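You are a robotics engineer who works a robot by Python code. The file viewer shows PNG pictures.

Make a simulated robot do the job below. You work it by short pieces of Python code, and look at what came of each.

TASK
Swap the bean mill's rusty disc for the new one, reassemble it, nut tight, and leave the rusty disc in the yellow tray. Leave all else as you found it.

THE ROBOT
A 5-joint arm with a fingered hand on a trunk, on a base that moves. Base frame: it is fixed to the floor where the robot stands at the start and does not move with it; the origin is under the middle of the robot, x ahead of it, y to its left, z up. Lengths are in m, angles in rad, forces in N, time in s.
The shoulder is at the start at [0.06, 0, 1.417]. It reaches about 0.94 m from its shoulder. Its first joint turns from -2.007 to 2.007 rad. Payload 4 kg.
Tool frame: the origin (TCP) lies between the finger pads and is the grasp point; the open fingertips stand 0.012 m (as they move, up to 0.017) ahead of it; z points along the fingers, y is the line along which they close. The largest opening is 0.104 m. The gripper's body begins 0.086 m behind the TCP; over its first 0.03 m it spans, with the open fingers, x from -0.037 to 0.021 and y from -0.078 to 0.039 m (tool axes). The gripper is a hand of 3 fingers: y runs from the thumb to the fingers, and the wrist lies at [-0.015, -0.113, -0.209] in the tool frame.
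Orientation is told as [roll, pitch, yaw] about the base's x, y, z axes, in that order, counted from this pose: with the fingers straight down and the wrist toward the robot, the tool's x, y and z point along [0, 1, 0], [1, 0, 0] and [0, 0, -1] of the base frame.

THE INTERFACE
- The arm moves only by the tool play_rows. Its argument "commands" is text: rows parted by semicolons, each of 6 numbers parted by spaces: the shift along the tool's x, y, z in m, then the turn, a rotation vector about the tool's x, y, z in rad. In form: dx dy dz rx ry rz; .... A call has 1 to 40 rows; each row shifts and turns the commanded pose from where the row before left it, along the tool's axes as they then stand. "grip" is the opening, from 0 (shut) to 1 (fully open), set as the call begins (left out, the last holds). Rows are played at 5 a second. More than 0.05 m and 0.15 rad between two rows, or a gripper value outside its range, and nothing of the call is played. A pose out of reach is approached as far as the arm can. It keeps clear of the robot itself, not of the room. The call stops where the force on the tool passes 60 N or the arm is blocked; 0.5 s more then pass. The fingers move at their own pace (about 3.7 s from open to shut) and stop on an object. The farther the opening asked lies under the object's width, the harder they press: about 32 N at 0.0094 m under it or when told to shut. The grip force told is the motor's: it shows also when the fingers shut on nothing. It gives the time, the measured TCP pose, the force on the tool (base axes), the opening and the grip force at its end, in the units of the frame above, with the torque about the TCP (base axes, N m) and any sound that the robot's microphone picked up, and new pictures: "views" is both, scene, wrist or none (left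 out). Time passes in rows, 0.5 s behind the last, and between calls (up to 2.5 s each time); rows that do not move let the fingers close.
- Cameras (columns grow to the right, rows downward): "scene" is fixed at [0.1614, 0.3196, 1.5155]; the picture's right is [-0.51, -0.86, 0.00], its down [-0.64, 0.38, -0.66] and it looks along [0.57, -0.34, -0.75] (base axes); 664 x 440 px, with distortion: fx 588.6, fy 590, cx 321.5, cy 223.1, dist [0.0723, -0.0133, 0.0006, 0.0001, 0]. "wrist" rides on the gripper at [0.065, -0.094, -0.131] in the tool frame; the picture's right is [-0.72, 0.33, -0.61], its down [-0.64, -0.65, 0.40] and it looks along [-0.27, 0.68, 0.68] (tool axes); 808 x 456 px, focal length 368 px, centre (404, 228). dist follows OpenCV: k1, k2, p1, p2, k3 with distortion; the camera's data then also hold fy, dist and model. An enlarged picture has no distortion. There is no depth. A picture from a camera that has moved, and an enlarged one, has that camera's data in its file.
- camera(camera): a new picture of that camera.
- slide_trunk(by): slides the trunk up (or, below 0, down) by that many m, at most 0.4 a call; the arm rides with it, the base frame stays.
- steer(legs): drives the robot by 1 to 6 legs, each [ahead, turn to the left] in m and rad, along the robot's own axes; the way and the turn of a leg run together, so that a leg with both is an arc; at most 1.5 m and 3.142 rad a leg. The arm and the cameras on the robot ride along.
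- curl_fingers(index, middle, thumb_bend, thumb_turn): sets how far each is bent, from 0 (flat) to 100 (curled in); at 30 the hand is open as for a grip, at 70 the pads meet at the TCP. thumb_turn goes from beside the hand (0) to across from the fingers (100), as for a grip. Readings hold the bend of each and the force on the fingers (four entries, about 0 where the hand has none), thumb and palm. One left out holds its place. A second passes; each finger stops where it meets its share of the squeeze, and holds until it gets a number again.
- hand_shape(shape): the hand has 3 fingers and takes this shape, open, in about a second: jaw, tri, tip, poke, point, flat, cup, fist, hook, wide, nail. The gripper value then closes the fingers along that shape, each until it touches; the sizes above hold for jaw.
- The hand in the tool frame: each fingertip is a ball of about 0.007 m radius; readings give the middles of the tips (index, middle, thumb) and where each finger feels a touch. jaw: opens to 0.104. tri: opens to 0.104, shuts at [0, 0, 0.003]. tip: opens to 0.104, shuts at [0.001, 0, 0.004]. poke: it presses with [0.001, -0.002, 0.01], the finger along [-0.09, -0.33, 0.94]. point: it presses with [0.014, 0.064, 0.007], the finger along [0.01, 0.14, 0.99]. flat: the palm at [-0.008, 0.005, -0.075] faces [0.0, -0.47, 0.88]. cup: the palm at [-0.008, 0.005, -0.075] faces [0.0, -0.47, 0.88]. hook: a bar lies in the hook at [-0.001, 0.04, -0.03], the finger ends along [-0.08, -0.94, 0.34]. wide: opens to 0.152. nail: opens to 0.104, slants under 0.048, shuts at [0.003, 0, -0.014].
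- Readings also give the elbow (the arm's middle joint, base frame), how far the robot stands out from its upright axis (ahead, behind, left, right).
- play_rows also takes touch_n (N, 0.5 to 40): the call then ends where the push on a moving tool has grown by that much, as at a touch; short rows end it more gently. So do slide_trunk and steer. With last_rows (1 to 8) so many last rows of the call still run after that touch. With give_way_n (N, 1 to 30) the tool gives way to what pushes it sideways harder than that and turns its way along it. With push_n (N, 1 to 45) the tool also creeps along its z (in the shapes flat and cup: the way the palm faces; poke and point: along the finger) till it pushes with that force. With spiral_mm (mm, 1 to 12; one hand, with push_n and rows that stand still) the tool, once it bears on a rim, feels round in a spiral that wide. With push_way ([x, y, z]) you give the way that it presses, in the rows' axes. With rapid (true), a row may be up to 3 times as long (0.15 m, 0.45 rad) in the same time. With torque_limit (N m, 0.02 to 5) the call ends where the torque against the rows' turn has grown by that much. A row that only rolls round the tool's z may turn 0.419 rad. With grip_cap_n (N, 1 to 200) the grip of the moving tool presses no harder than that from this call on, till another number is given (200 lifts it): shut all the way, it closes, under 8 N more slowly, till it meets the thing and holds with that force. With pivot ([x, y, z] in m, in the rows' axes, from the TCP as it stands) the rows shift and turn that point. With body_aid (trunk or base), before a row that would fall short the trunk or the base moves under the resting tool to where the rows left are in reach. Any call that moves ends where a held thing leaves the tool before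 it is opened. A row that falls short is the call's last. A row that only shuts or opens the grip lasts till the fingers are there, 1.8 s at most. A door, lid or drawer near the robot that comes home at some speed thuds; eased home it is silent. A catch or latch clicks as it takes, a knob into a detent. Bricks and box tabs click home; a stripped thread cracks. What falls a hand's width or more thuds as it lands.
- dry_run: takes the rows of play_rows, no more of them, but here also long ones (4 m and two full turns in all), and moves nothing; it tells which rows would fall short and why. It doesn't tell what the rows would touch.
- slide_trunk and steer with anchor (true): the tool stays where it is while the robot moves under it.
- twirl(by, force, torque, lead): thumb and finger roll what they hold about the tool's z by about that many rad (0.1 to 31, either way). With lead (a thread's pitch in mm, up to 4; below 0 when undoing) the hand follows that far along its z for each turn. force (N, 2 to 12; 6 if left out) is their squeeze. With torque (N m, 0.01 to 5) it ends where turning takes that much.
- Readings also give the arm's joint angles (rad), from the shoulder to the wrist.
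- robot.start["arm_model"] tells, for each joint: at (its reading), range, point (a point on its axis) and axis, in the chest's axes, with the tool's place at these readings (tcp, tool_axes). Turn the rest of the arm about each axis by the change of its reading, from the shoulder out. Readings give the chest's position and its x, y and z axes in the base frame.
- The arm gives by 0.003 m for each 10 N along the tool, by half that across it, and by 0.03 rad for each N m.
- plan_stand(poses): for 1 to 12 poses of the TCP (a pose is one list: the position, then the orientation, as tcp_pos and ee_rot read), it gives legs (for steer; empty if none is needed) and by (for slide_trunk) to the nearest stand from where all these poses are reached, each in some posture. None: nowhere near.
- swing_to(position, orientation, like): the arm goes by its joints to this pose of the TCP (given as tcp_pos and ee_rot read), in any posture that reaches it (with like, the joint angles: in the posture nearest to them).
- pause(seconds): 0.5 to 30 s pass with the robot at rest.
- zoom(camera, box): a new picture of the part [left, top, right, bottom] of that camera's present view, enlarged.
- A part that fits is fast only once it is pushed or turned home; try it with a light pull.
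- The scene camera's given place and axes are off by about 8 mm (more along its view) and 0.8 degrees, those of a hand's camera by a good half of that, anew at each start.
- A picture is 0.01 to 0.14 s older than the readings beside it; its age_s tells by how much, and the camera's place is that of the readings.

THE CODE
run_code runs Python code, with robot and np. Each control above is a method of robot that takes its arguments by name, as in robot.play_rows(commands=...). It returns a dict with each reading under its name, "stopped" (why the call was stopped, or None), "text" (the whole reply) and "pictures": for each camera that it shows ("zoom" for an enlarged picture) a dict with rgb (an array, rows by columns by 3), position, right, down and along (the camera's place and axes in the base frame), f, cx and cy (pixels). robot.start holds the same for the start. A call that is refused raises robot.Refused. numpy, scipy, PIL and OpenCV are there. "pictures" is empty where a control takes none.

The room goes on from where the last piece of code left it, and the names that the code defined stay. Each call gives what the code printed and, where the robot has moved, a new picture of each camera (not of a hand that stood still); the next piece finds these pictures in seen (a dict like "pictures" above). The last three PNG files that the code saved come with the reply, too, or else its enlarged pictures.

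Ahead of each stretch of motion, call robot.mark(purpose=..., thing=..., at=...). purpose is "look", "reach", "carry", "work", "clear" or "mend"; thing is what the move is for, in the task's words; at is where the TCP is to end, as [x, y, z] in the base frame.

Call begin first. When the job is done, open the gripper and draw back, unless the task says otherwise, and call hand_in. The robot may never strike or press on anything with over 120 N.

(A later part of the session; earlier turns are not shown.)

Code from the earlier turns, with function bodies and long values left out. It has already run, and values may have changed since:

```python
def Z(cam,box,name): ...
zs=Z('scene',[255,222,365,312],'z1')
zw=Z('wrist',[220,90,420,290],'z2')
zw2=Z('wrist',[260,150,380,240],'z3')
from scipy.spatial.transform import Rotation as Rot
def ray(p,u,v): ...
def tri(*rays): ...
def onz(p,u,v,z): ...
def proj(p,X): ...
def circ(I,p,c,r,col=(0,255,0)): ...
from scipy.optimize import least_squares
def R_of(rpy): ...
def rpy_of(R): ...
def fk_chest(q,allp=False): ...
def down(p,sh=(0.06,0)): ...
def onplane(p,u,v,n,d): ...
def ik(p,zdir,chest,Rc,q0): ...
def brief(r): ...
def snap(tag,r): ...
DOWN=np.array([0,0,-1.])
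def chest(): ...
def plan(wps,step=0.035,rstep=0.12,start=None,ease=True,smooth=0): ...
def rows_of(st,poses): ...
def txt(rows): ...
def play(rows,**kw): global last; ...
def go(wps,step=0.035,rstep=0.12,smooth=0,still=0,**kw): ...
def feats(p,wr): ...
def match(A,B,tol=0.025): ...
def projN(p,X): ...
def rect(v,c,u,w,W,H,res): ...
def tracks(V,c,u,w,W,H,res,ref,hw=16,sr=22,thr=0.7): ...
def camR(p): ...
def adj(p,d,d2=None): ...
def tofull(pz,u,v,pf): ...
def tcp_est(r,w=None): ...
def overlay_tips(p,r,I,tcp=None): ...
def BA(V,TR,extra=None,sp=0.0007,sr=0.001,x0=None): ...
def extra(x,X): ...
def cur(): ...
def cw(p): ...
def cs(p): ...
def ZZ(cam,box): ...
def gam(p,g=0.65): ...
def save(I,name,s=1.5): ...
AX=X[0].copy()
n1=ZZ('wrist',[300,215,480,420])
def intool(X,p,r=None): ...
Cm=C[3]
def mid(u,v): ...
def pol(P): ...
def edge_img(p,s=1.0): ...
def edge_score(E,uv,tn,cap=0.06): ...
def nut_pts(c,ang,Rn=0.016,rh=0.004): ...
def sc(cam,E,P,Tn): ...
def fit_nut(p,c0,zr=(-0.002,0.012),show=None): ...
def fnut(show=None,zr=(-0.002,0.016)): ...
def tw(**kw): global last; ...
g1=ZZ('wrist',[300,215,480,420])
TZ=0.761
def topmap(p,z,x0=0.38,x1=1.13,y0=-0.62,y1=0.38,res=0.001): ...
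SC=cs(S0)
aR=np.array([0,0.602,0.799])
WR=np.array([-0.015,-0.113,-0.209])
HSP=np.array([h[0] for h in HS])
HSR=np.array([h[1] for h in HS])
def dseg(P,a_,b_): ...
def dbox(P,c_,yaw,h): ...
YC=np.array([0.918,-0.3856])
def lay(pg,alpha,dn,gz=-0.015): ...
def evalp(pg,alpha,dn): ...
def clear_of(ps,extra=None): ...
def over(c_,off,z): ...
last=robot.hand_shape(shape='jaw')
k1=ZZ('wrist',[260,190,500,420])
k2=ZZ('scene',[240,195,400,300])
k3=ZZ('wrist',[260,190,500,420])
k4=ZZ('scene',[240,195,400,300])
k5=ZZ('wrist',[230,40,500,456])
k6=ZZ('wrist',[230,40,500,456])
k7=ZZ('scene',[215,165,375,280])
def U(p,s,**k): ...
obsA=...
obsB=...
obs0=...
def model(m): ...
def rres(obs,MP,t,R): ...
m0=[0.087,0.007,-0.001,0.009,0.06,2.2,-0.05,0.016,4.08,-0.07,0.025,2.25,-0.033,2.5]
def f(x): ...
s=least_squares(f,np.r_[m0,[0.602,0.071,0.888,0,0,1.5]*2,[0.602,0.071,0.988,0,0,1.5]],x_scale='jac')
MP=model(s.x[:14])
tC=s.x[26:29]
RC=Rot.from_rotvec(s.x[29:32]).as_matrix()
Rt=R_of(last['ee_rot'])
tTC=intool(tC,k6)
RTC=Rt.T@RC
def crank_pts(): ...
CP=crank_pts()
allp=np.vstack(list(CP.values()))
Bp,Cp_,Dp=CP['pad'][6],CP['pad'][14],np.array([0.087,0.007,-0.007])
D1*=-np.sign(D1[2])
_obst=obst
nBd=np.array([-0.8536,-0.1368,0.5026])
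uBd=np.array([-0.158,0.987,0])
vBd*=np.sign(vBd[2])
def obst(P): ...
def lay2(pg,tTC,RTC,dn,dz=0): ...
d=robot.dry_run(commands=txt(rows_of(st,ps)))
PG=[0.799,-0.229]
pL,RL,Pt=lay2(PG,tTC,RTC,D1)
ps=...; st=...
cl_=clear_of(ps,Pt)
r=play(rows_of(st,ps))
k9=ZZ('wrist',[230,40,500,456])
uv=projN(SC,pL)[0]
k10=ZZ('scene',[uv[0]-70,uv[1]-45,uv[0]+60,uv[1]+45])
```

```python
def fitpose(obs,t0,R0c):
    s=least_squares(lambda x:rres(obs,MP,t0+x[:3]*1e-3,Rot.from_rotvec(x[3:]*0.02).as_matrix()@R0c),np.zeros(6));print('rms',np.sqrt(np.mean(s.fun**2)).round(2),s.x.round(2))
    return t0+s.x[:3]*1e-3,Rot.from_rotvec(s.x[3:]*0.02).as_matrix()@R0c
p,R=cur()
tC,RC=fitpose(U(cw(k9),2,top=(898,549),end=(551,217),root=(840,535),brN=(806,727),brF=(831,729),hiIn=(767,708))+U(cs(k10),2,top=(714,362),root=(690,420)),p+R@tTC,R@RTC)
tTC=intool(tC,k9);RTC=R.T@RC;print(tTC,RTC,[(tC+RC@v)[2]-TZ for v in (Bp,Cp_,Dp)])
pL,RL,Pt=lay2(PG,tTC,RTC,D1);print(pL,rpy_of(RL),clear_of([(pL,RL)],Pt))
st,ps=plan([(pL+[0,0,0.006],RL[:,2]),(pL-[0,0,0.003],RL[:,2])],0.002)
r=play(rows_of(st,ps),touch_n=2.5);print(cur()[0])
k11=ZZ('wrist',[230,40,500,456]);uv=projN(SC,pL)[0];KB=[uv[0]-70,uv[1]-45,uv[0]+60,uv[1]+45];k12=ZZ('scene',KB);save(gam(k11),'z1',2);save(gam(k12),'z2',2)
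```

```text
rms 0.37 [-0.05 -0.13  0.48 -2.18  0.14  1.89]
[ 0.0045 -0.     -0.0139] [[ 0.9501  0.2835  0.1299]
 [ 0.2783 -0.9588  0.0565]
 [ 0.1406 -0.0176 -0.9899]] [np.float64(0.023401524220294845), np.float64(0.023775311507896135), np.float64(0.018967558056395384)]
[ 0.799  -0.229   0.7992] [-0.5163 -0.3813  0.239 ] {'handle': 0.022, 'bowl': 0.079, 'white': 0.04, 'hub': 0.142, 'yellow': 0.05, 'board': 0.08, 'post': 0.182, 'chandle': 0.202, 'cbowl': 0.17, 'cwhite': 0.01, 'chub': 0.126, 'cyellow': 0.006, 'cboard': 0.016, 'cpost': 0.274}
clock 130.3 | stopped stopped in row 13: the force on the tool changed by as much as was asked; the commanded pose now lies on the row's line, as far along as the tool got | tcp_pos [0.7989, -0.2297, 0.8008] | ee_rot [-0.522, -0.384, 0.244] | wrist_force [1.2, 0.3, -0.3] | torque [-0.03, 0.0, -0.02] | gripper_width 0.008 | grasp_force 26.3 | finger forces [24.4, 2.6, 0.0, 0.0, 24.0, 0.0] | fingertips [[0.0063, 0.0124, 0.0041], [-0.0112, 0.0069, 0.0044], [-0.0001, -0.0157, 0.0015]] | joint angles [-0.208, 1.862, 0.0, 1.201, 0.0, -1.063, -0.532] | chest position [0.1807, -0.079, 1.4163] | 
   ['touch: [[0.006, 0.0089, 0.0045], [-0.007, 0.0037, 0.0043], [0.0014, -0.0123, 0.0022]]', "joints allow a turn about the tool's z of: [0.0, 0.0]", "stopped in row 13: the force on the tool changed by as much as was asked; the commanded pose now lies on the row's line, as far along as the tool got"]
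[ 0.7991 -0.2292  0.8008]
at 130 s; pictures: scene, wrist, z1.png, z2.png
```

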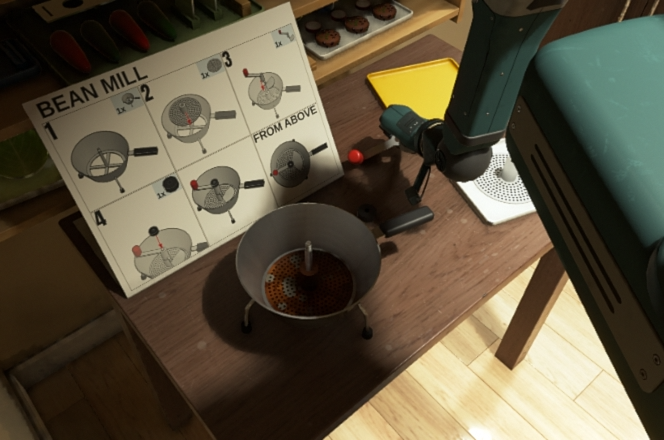

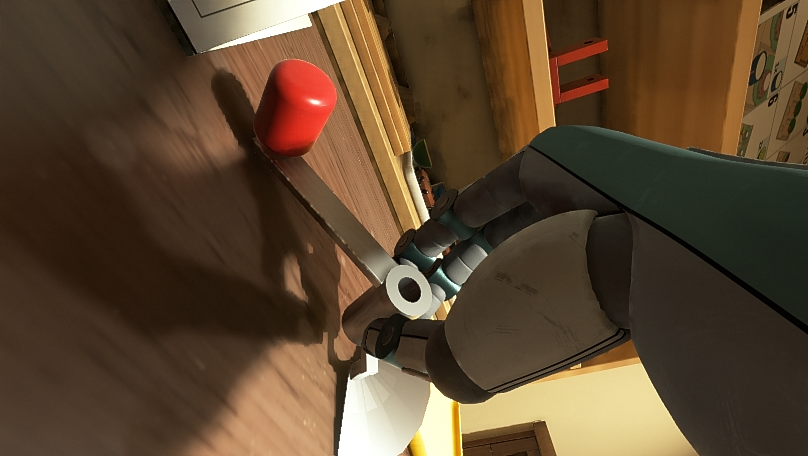

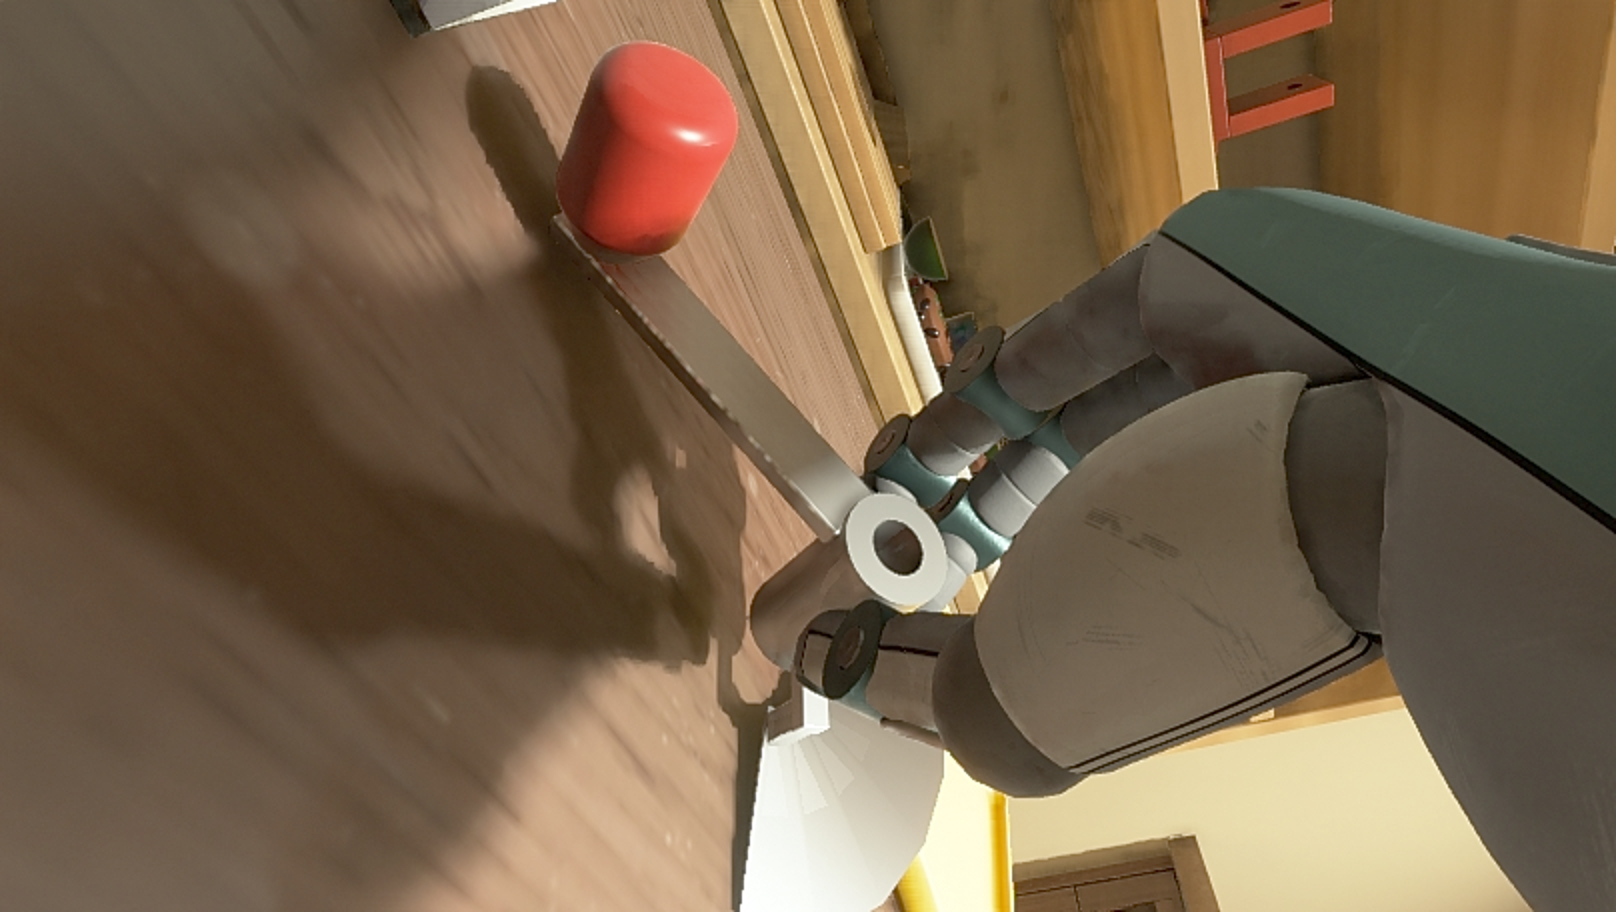

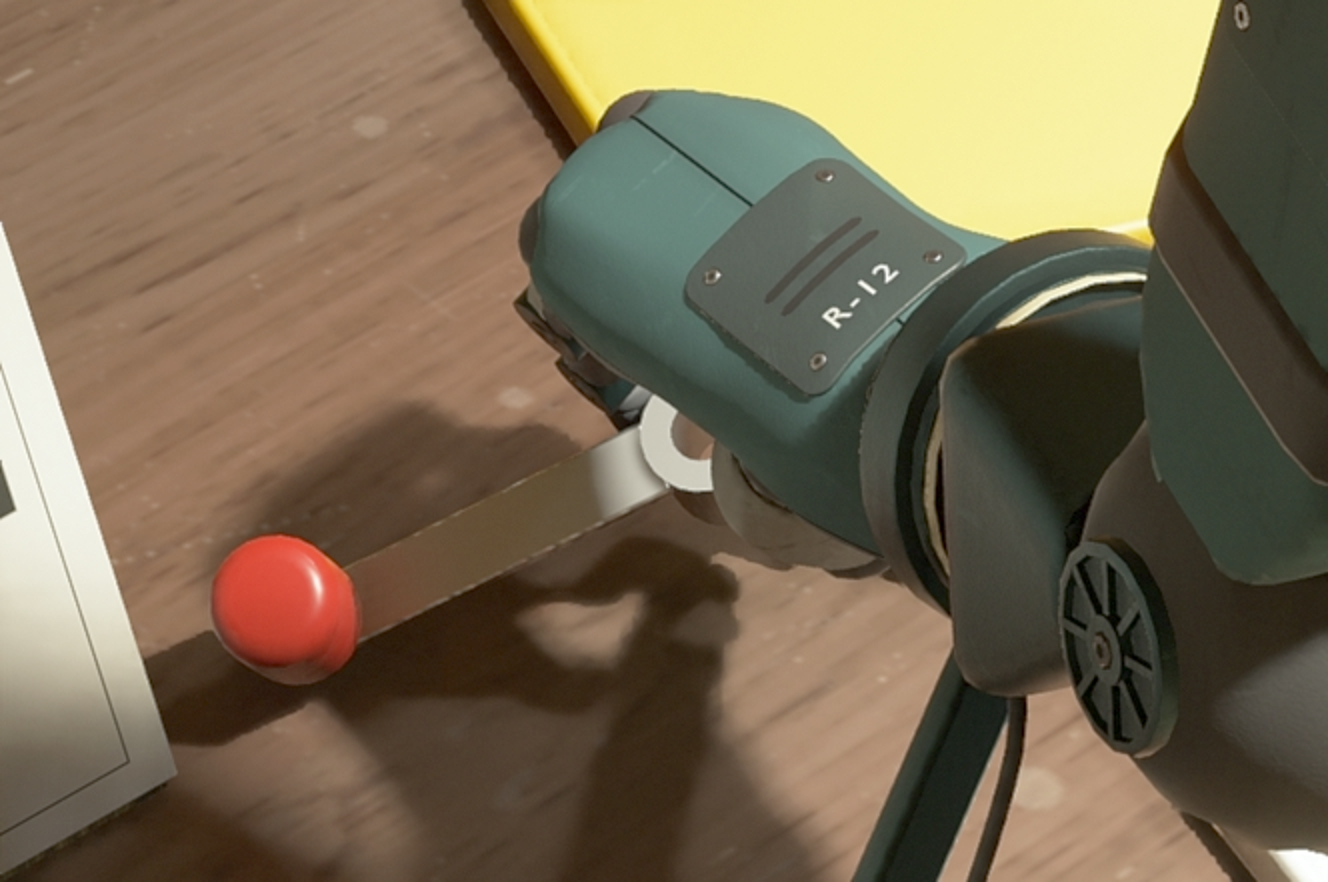

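```python
p,R=cur()
r=play([np.r_[R.T@[0,0,-0.0015],0,0,0]])
robot.mark(purpose='clear',thing='crank',at=[0.785,-0.21,0.93])
r=play([np.zeros(6)]*3,grip=0.42);CRANKDOWN=cur();L=snap('crankfree',r)
k13=ZZ('wrist',[230,40,500,456]);k14=ZZ('scene',KB);k15=ZZ('wrist',[260,190,500,420]);save(gam(k13),'z1',2);save(gam(k14),'z2',2)
```

```text
clock 130.7 | stopped None | tcp_pos [0.7988, -0.2296, 0.8005] | ee_rot [-0.519, -0.387, 0.243] | wrist_force [0.4, -0.6, 2.1] | torque [-0.02, 0.03, 0.02] | gripper_width 0.008 | grasp_force 26.2 | finger forces [24.8, 3.1, 0.0, 0.0, 23.9, 0.0] | fingertips [[0.0063, 0.0124, 0.0041], [-0.0112, 0.0069, 0.0044], [-0.0001, -0.0157, 0.0015]] | joint angles [-0.208, 1.862, 0.0, 1.201, 0.0, -1.063, -0.532] | chest position [0.1808, -0.0791, 1.4164] | 
   ['touch: [[0.0061, 0.0096, 0.0031], [-0.0064, 0.0039, 0.0042], [0.0015, -0.0109, 0.0032]]', "joints allow a turn about the tool's z of: [0.0, 0.0]"]
clock 132.3 | stopped None | tcp_pos [0.7984, -0.229, 0.7981] | ee_rot [-0.519, -0.387, 0.242] | wrist_force [0.8, 0.0, 0.0] | torque [0.0, -0.01, 0.0] | gripper_width 0.0443 | grasp_force 0.0 | finger forces [0.0, 0.1, 0.0, 0.0, 0.0, 0.0] | fingertips [[0.0059, 0.0297, 0.0051], [-0.0113, 0.0292, 0.004], [-0.0004, -0.0303, 0.0028]] | joint angles [-0.208, 1.869, 0.0, 1.19, 0.0, -1.061, -0.531] | chest position [0.1809, -0.0791, 1.4163] | 
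   ['mean force: [0.1, 0.05, 1.12]', "joints allow a turn about the tool's z of: [0.0, 0.0]"]
at 132 s; pictures: scene, wrist, z1.png, z2.png
```

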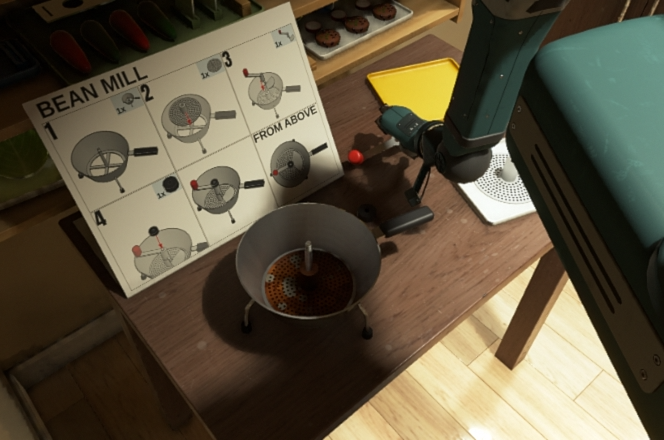

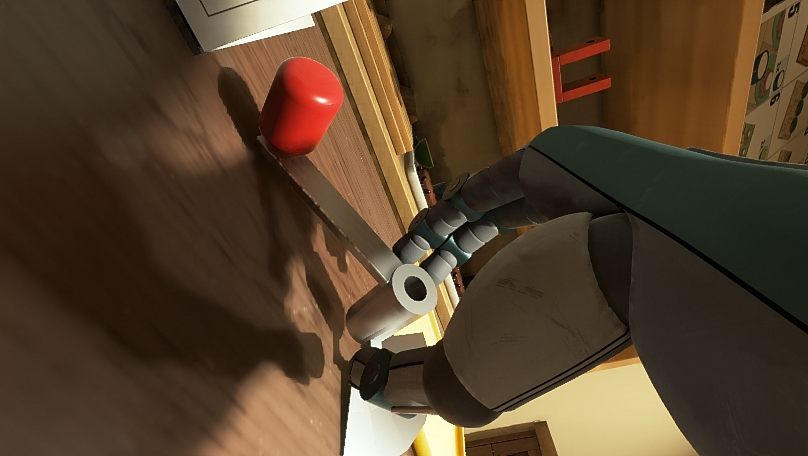

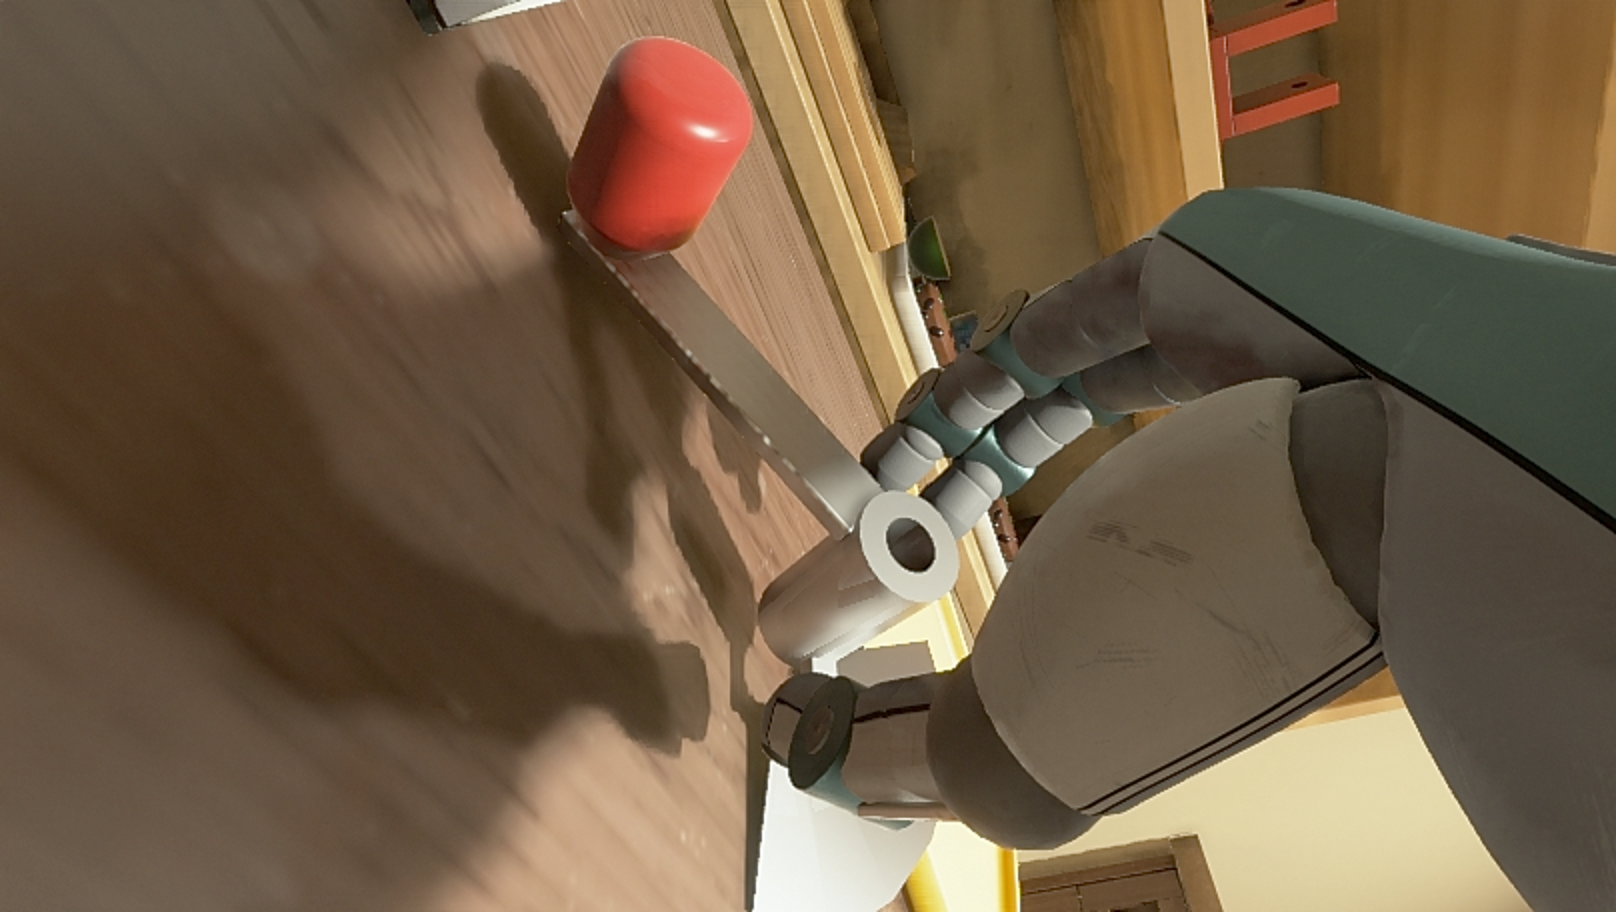

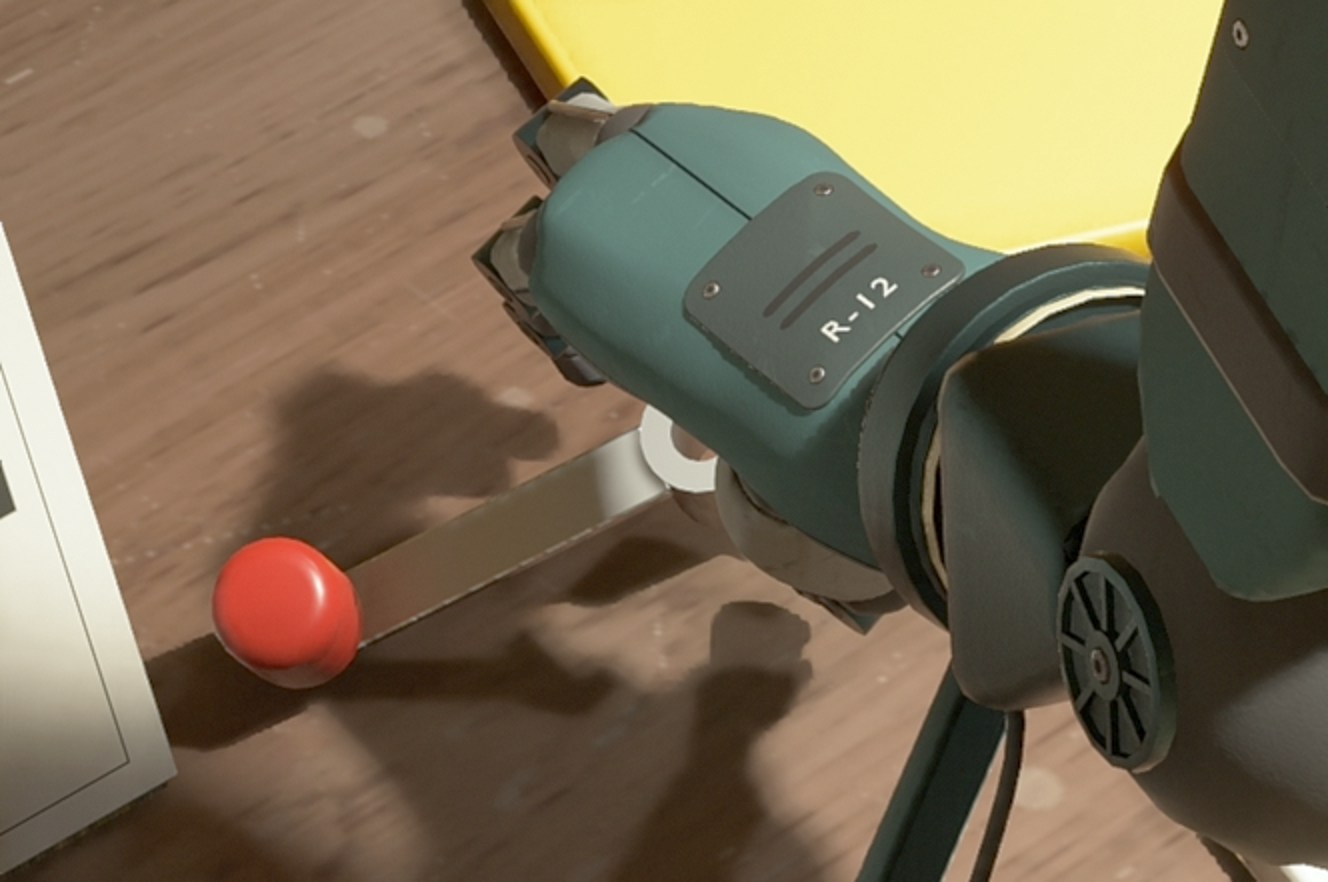

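```python
p,R=cur()
tC,RC=fitpose(U(cw(k13),2,top=(910,546),end=(570,211),root=(852,530))+U(cs(k14),2,top=(698,435),root=(668,489)),p+R@tTC,R@RTC)
CRANKREST=(tC,RC);print(tC,RC,[(tC+RC@v)[2]-TZ for v in (Bp,Cp_,Dp)],2*projN(cw(k13),tC+RC@MP['loOut'])[0])
DG=over(AX,[0.0,-0.002],0.838)
wps=[(p+[0,0,0.03]-0.005*R[:,2],R[:,2]),([0.795,-0.225,0.91],R[:,2]),([0.67,-0.05,0.95],DOWN*0.7+R[:,2]*0.3),([*DG[:2],0.94],DOWN)]
st,ps=plan(wps,0.03,rstep=0.12,smooth=2)
CW=allp@RC.T+tC
print(clear_of(ps),min((np.linalg.norm((HSP@R_.T+p_)[:,None]-CW,axis=2)-HSR[:,None]).min() for p_,R_ in ps),len(ps))
robot.mark(purpose='reach',thing='rusty disc',at=list(map(float,DG)))
r=play(rows_of(st,ps),grip=0.46);L=snap('overpost',r)
k16=ZZ('scene',KB)
r=go([([*DG[:2],0.915],DOWN),(DG,DOWN)],step=0.012,touch_n=4);L=snap('atdisc',r);print(cur()[0],DG)
e1=ZZ('wrist',[260,190,500,420]);e2=ZZ('scene',[240,205,400,310]);save(gam(e1),'z1',1.5);save(gam(e2),'z2',2)
```

```text
rms 0.77 [ 1.11 -1.03  1.3   2.28  6.7  -4.9 ]
[ 0.794  -0.2207  0.8088] [[ 0.3099 -0.9231 -0.2276]
 [ 0.8398  0.1535  0.5208]
 [-0.4459 -0.3525  0.8228]] [np.float64(-0.005806267612060045), np.float64(0.0031625016738352496), np.float64(0.000828822497464965)] [894.7629 683.2056]
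{'handle': 0.018, 'bowl': 0.057, 'white': 0.042, 'hub': 0.143, 'yellow': 0.055, 'board': 0.081, 'post': 0.035} 0.010653052437242596 18
clock 136.4 | stopped None | tcp_pos [0.6065, 0.0736, 0.9405] | ee_rot [0.002, 0.008, 0.406] | wrist_force [0.6, 0.1, 0.4] | torque [-0.05, 0.01, -0.02] | gripper_width 0.047 | grasp_force 0.1 | finger forces [0.0, 0.1, 0.0, 0.0, 0.1, 0.0] | fingertips [[0.0058, 0.0308, 0.0035], [-0.0115, 0.0314, 0.0038], [0.0002, -0.0309, 0.0023]] | joint angles [-0.829, 1.201, 0.0, 2.135, 0.0, -0.833, 0.005] | chest position [0.1808, -0.0789, 1.4163] | 
   ["joints allow a turn about the tool's z of: [0.0, 0.0]"]
clock 140.8 | stopped None | tcp_pos [0.6041, 0.072, 0.8388] | ee_rot [0.001, -0.004, 0.408] | wrist_force [-1.2, 0.0, -0.9] | torque [-0.02, -0.02, 0.01] | gripper_width 0.047 | grasp_force 0.1 | finger forces [0.0, 0.0, 0.0, 0.0, 0.0, 0.0] | fingertips [[0.0058, 0.0308, 0.0035], [-0.0115, 0.0314, 0.0038], [0.0002, -0.0309, 0.0023]] | joint angles [-0.829, 1.511, 0.0, 1.869, 0.0, -0.89, 0.003] | chest position [0.1809, -0.0789, 1.4163] | 
   ["joints allow a turn about the tool's z of: [0.0, 0.0]"]
[0.6038 0.0726 0.8379] [0.6042 0.0721 0.838 ]
at 141 s; pictures: scene, wrist, z1.png, z2.png
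```

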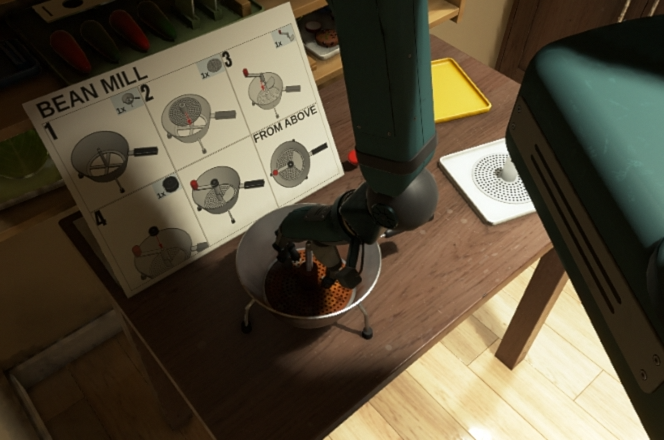

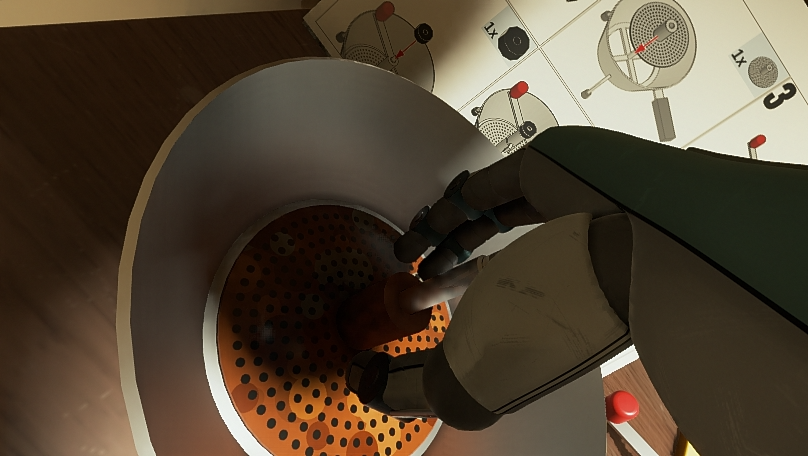

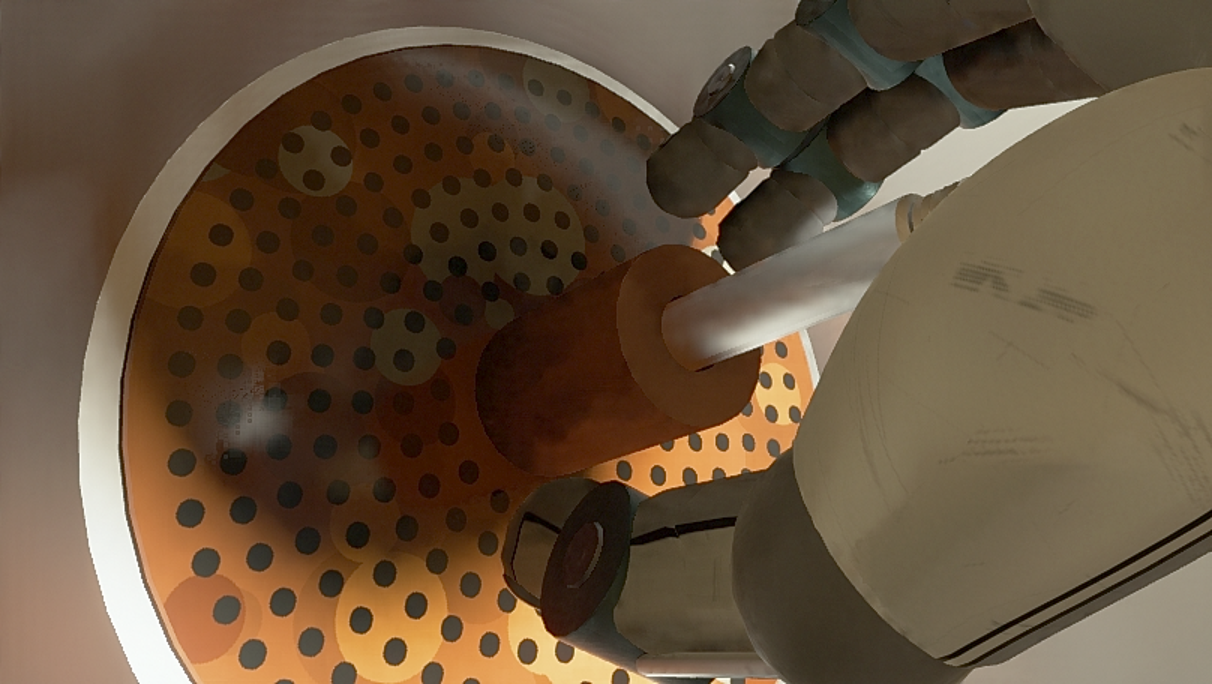

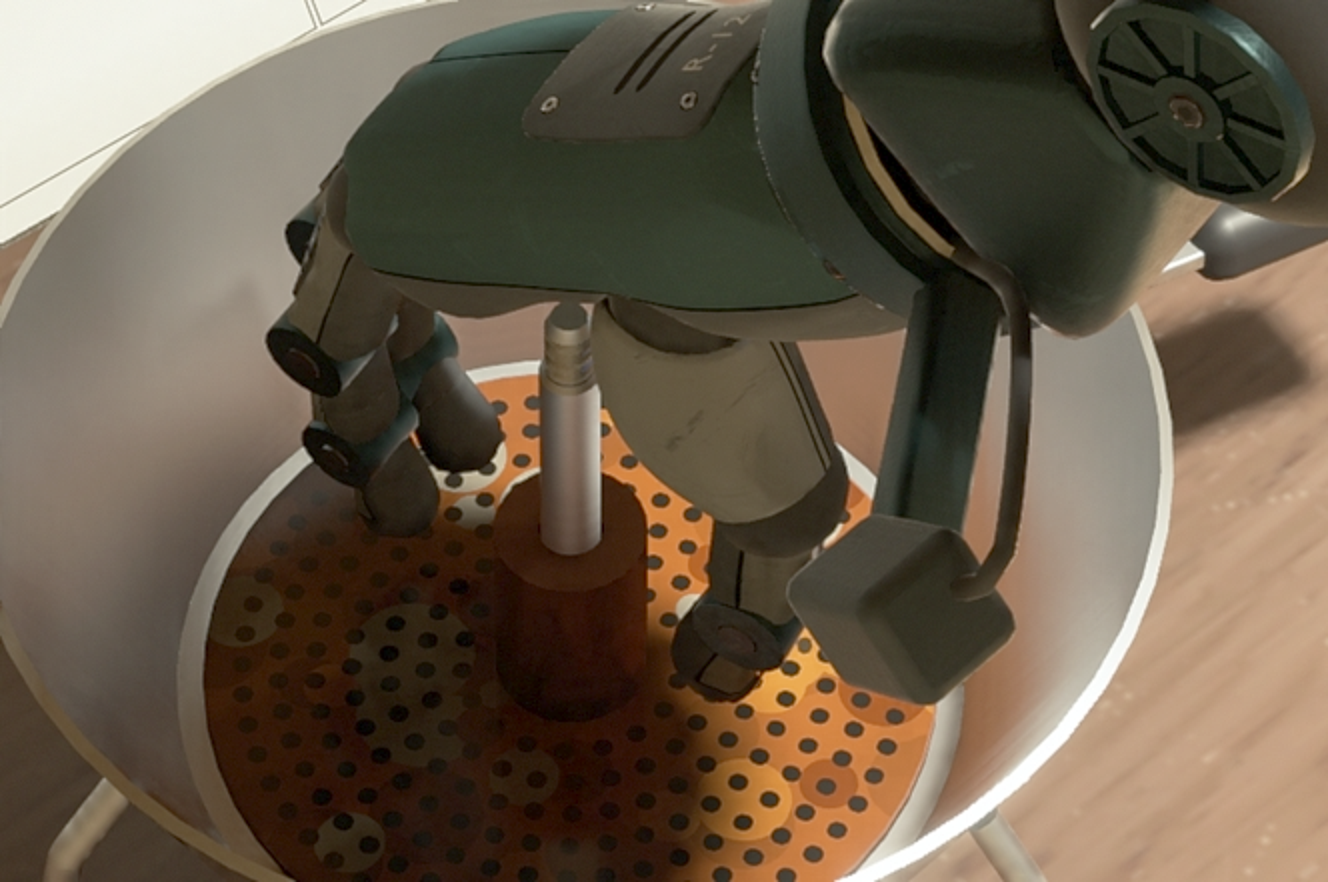

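```python
P,e=tri(ray(cw(e1),689/1.5,335/1.5),ray(cs(e2),571/2,529/2));print('hub',P,e,intool(P,e1))
r=play([np.zeros(6)]*8,grip=0.0,grip_cap_n=14);DISCPOSE=cur();print(DISCPOSE[0])
e3=ZZ('wrist',[260,190,500,420])
p0=DISCPOSE[0]
robot.mark(purpose='carry',thing='rusty disc',at=[float(p0[0]),float(p0[1]),0.95])
r=go([([*p0[:2],0.95],DOWN)],step=0.005,touch_n=5);L=snap('discup',r);print(cur()[0])
e4=ZZ('wrist',[260,190,500,420]);e5=ZZ('scene',[235,185,395,290]);save(gam(e3),'z3',1.5);save(gam(e4),'z1',1.5);save(gam(e5),'z2',2)
```

```text
hub [0.6032 0.0715 0.8441] [np.float64(0.00022544948204145058), np.float64(0.0002254494820415196)] [-0.0007 -0.0005 -0.0067]
clock 144.0 | stopped None | tcp_pos [0.6046, 0.0725, 0.8389] | ee_rot [0.001, -0.007, 0.408] | wrist_force [-0.5, -0.6, 0.2] | torque [0.05, -0.02, 0.01] | gripper_width 0.0162 | grasp_force 9.9 | finger forces [6.7, 2.4, 0.0, 0.1, 9.0, 0.1] | fingertips [[0.0063, 0.0139, 0.0038], [-0.0115, 0.0121, 0.0036], [-0.0004, -0.0204, 0.0029]] | joint angles [-0.829, 1.51, 0.0, 1.868, 0.0, -0.888, 0.003] | chest position [0.1809, -0.079, 1.4163] | 
   ['mean force: [0.18, -0.12, 0.24]', 'touch: [[0.0048, 0.0087, 0.0046], [-0.009, 0.0066, 0.0033], [0.0011, -0.0146, 0.003]]', "joints allow a turn about the tool's z of: [0.0, 0.0]"]
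[0.6044 0.073  0.8381]
clock 149.0 | stopped None | tcp_pos [0.6043, 0.0721, 0.9507] | ee_rot [-0.002, -0.001, 0.411] | wrist_force [0.6, 0.2, -0.8] | torque [-0.02, 0.01, 0.04] | gripper_width 0.0156 | grasp_force 14.3 | finger forces [10.0, 4.0, 0.0, 0.0, 13.4, 0.1] | fingertips [[0.0063, 0.0139, 0.0038], [-0.0115, 0.0121, 0.0036], [-0.0004, -0.0204, 0.0029]] | joint angles [-0.827, 1.169, 0.0, 2.168, 0.0, -0.841, -0.002] | chest position [0.1808, -0.0789, 1.4163] | 
   ['touch: [[0.0058, 0.0101, 0.0036], [-0.0091, 0.0067, 0.0042], [0.0011, -0.0146, 0.0027]]', "joints allow a turn about the tool's z of: [0.0, 0.0]"]
[0.6042 0.0723 0.9507]
at 149 s; pictures: scene, wrist, z3.png, z1.png, z2.png
```

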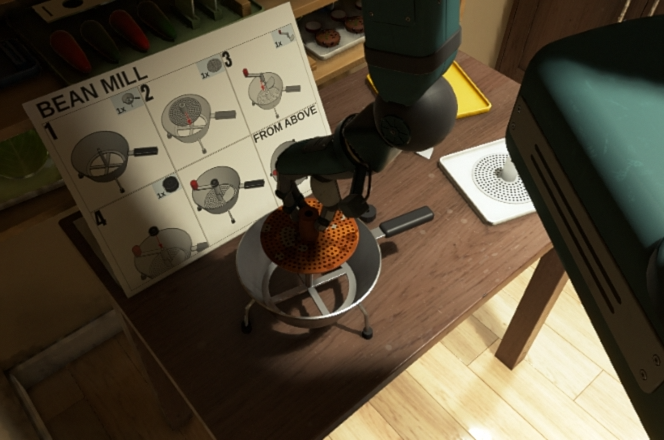

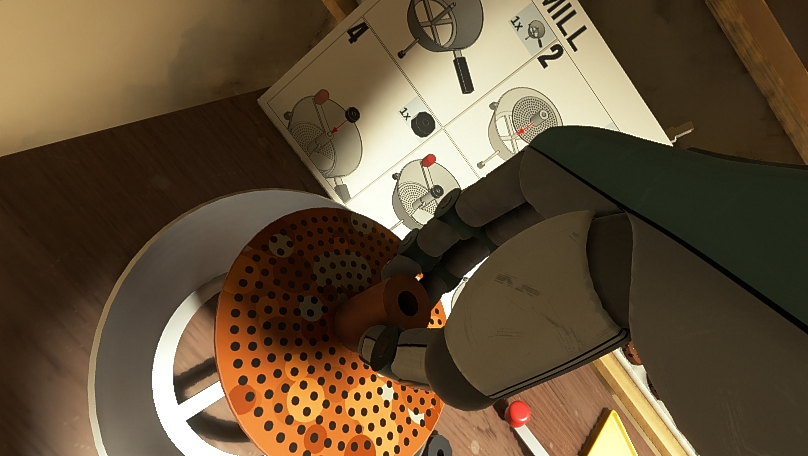

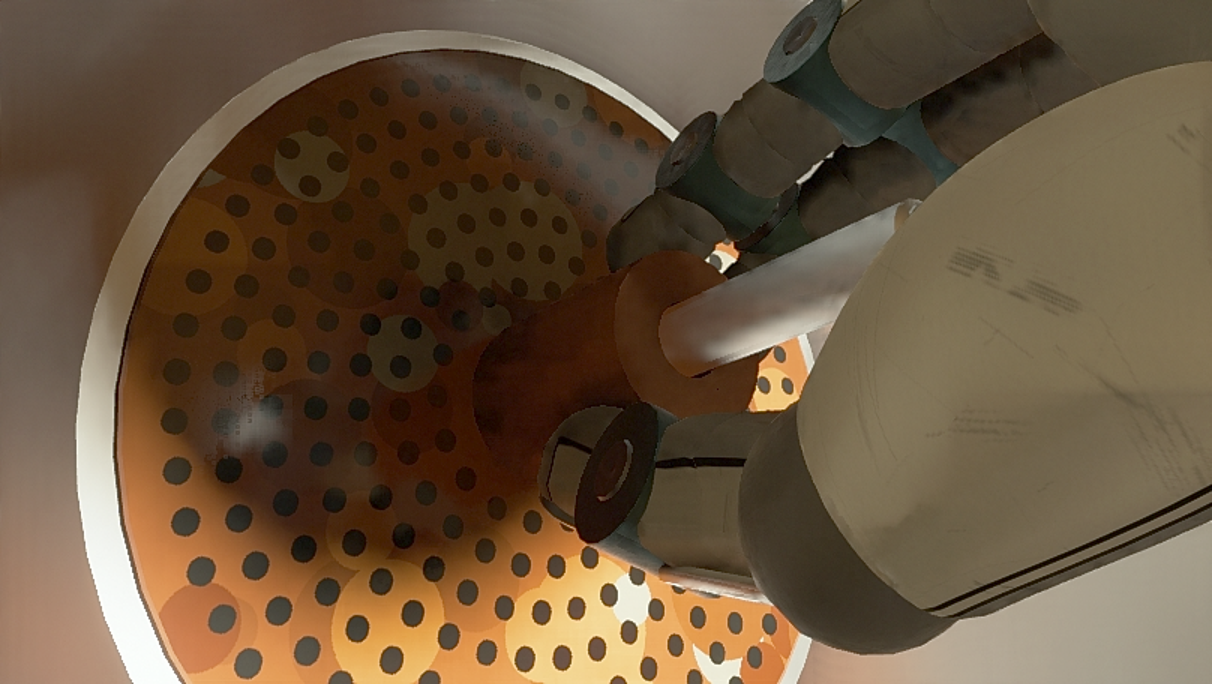

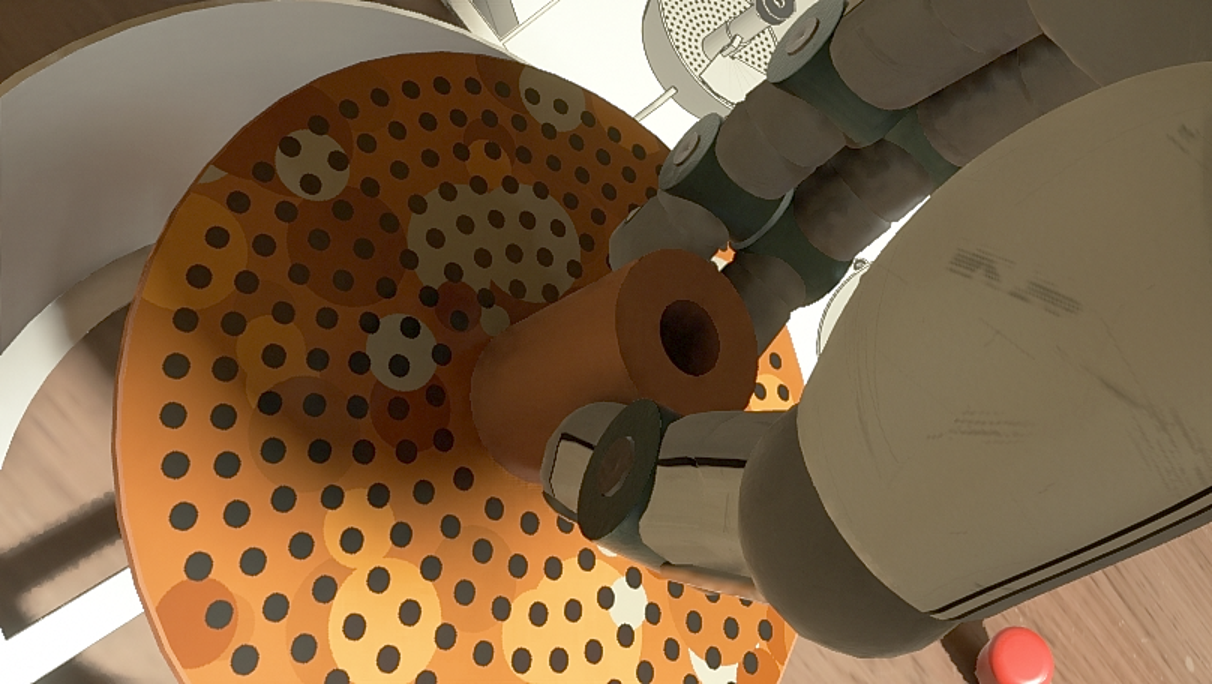

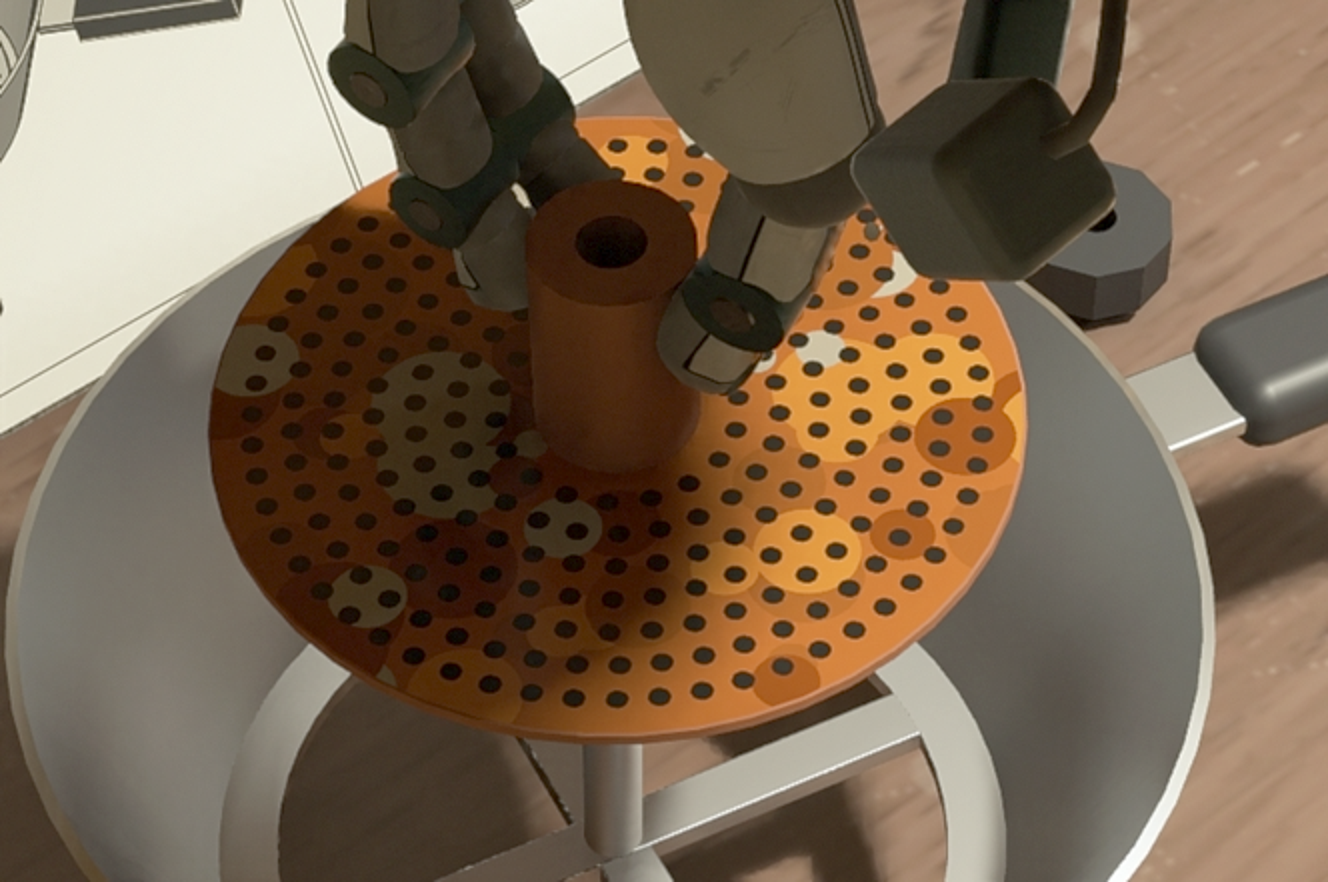

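```python
P,e=tri(ray(cw(e4),689/1.5,337/1.5),ray(cs(e5),611/2,241/2));print('hub',P,e,intool(P,e4))
t=np.linspace(0,2*np.pi,24);DP=np.c_[0.065*np.cos(t),0.065*np.sin(t),0*t+0.033]
YG=over(YC,[0,-0.002],0.965)
st,ps=plan([(YG,DOWN)],0.035,smooth=3);print(clear_of(ps,DP),len(ps));d=robot.dry_run(commands=txt(rows_of(st,ps)));print(d['text'])
assert 'every row' in d['text']
robot.mark(purpose='carry',thing='rusty disc',at=[float(YG[0]),float(YG[1]),0.797])
r=play(rows_of(st,ps));L=snap('overyellow',r)
ms1=ZZ('scene',[260,215,360,315]);ms2=ZZ('scene',[220,185,440,350])
last=robot.slide_trunk(by=-0.152);brief(last);L=snap('yellowlow',last);print(cur()[0])
save(gam(ms1),'z1',1.5);y1=ZZ('scene',[350,20,510,140]);save(gam(y1),'z2',1.5)
```

```text
hub [0.602  0.0716 0.9592] [np.float64(0.00021582302181414998), np.float64(0.00021582302181415782)] [ 0.0002 -0.0023 -0.008 ]
{'handle': 0.071, 'bowl': 0.068, 'white': 0.185, 'hub': 0.223, 'yellow': 0.176, 'board': 0.11, 'post': 0.044, 'chandle': 0.044, 'cbowl': 0.046, 'cwhite': 0.154, 'chub': 0.178, 'cyellow': 0.153, 'cboard': 0.069, 'cpost': 0.018} 19
every row is in reach
fingertips at the last pose, as now bent (base frame): [[0.933, -0.389, 0.961], [0.924, -0.403, 0.961], [0.899, -0.38, 0.962]]
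clock 153.3 | stopped None | tcp_pos [0.9166, -0.388, 0.9643] | ee_rot [-0.001, 0.003, -0.412] | wrist_force [0.4, 0.2, -0.4] | torque [0.0, 0.01, -0.01] | gripper_width 0.0141 | grasp_force 14.4 | finger forces [10.7, 2.1, 0.0, 0.0, 12.9, 0.1] | fingertips [[0.0074, 0.013, 0.0041], [-0.012, 0.0121, 0.0045], [-0.0009, -0.0202, 0.003]] | joint angles [-0.003, 1.545, 0.0, 0.777, 0.0, 0.18, -0.003] | chest position [0.181, -0.0793, 1.4163] | 
   ['touch: [[0.0055, 0.009, 0.0037], [-0.0077, 0.0083, 0.0048], [0.0001, -0.0145, 0.003]]', "joints allow a turn about the tool's z of: [0.0, 0.0]"]
clock 155.8 | stopped None | tcp_pos [0.9162, -0.389, 0.8122] | ee_rot [-0.001, 0.002, -0.412] | wrist_force [0.6, 0.4, -0.8] | torque [0.06, -0.01, -0.02] | gripper_width 0.0149 | grasp_force 13.7 | finger forces [10.7, 2.9, 0.0, 0.1, 13.1, 0.1] | fingertips [[0.0074, 0.013, 0.0041], [-0.0117, 0.0117, 0.0052], [0.0011, -0.0189, 0.0033]] | joint angles [-0.003, 1.534, 0.0, 0.787, 0.0, 0.175, -0.003] | chest position [0.1805, -0.0797, 1.2636] | 
   ['touch: [[0.0059, 0.0089, 0.0042], [-0.008, 0.0066, 0.0041], [0.0004, -0.0157, 0.0032]]']
[ 0.9171 -0.3881  0.8134]
at 156 s; pictures: scene, wrist, z1.png, z2.png
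```

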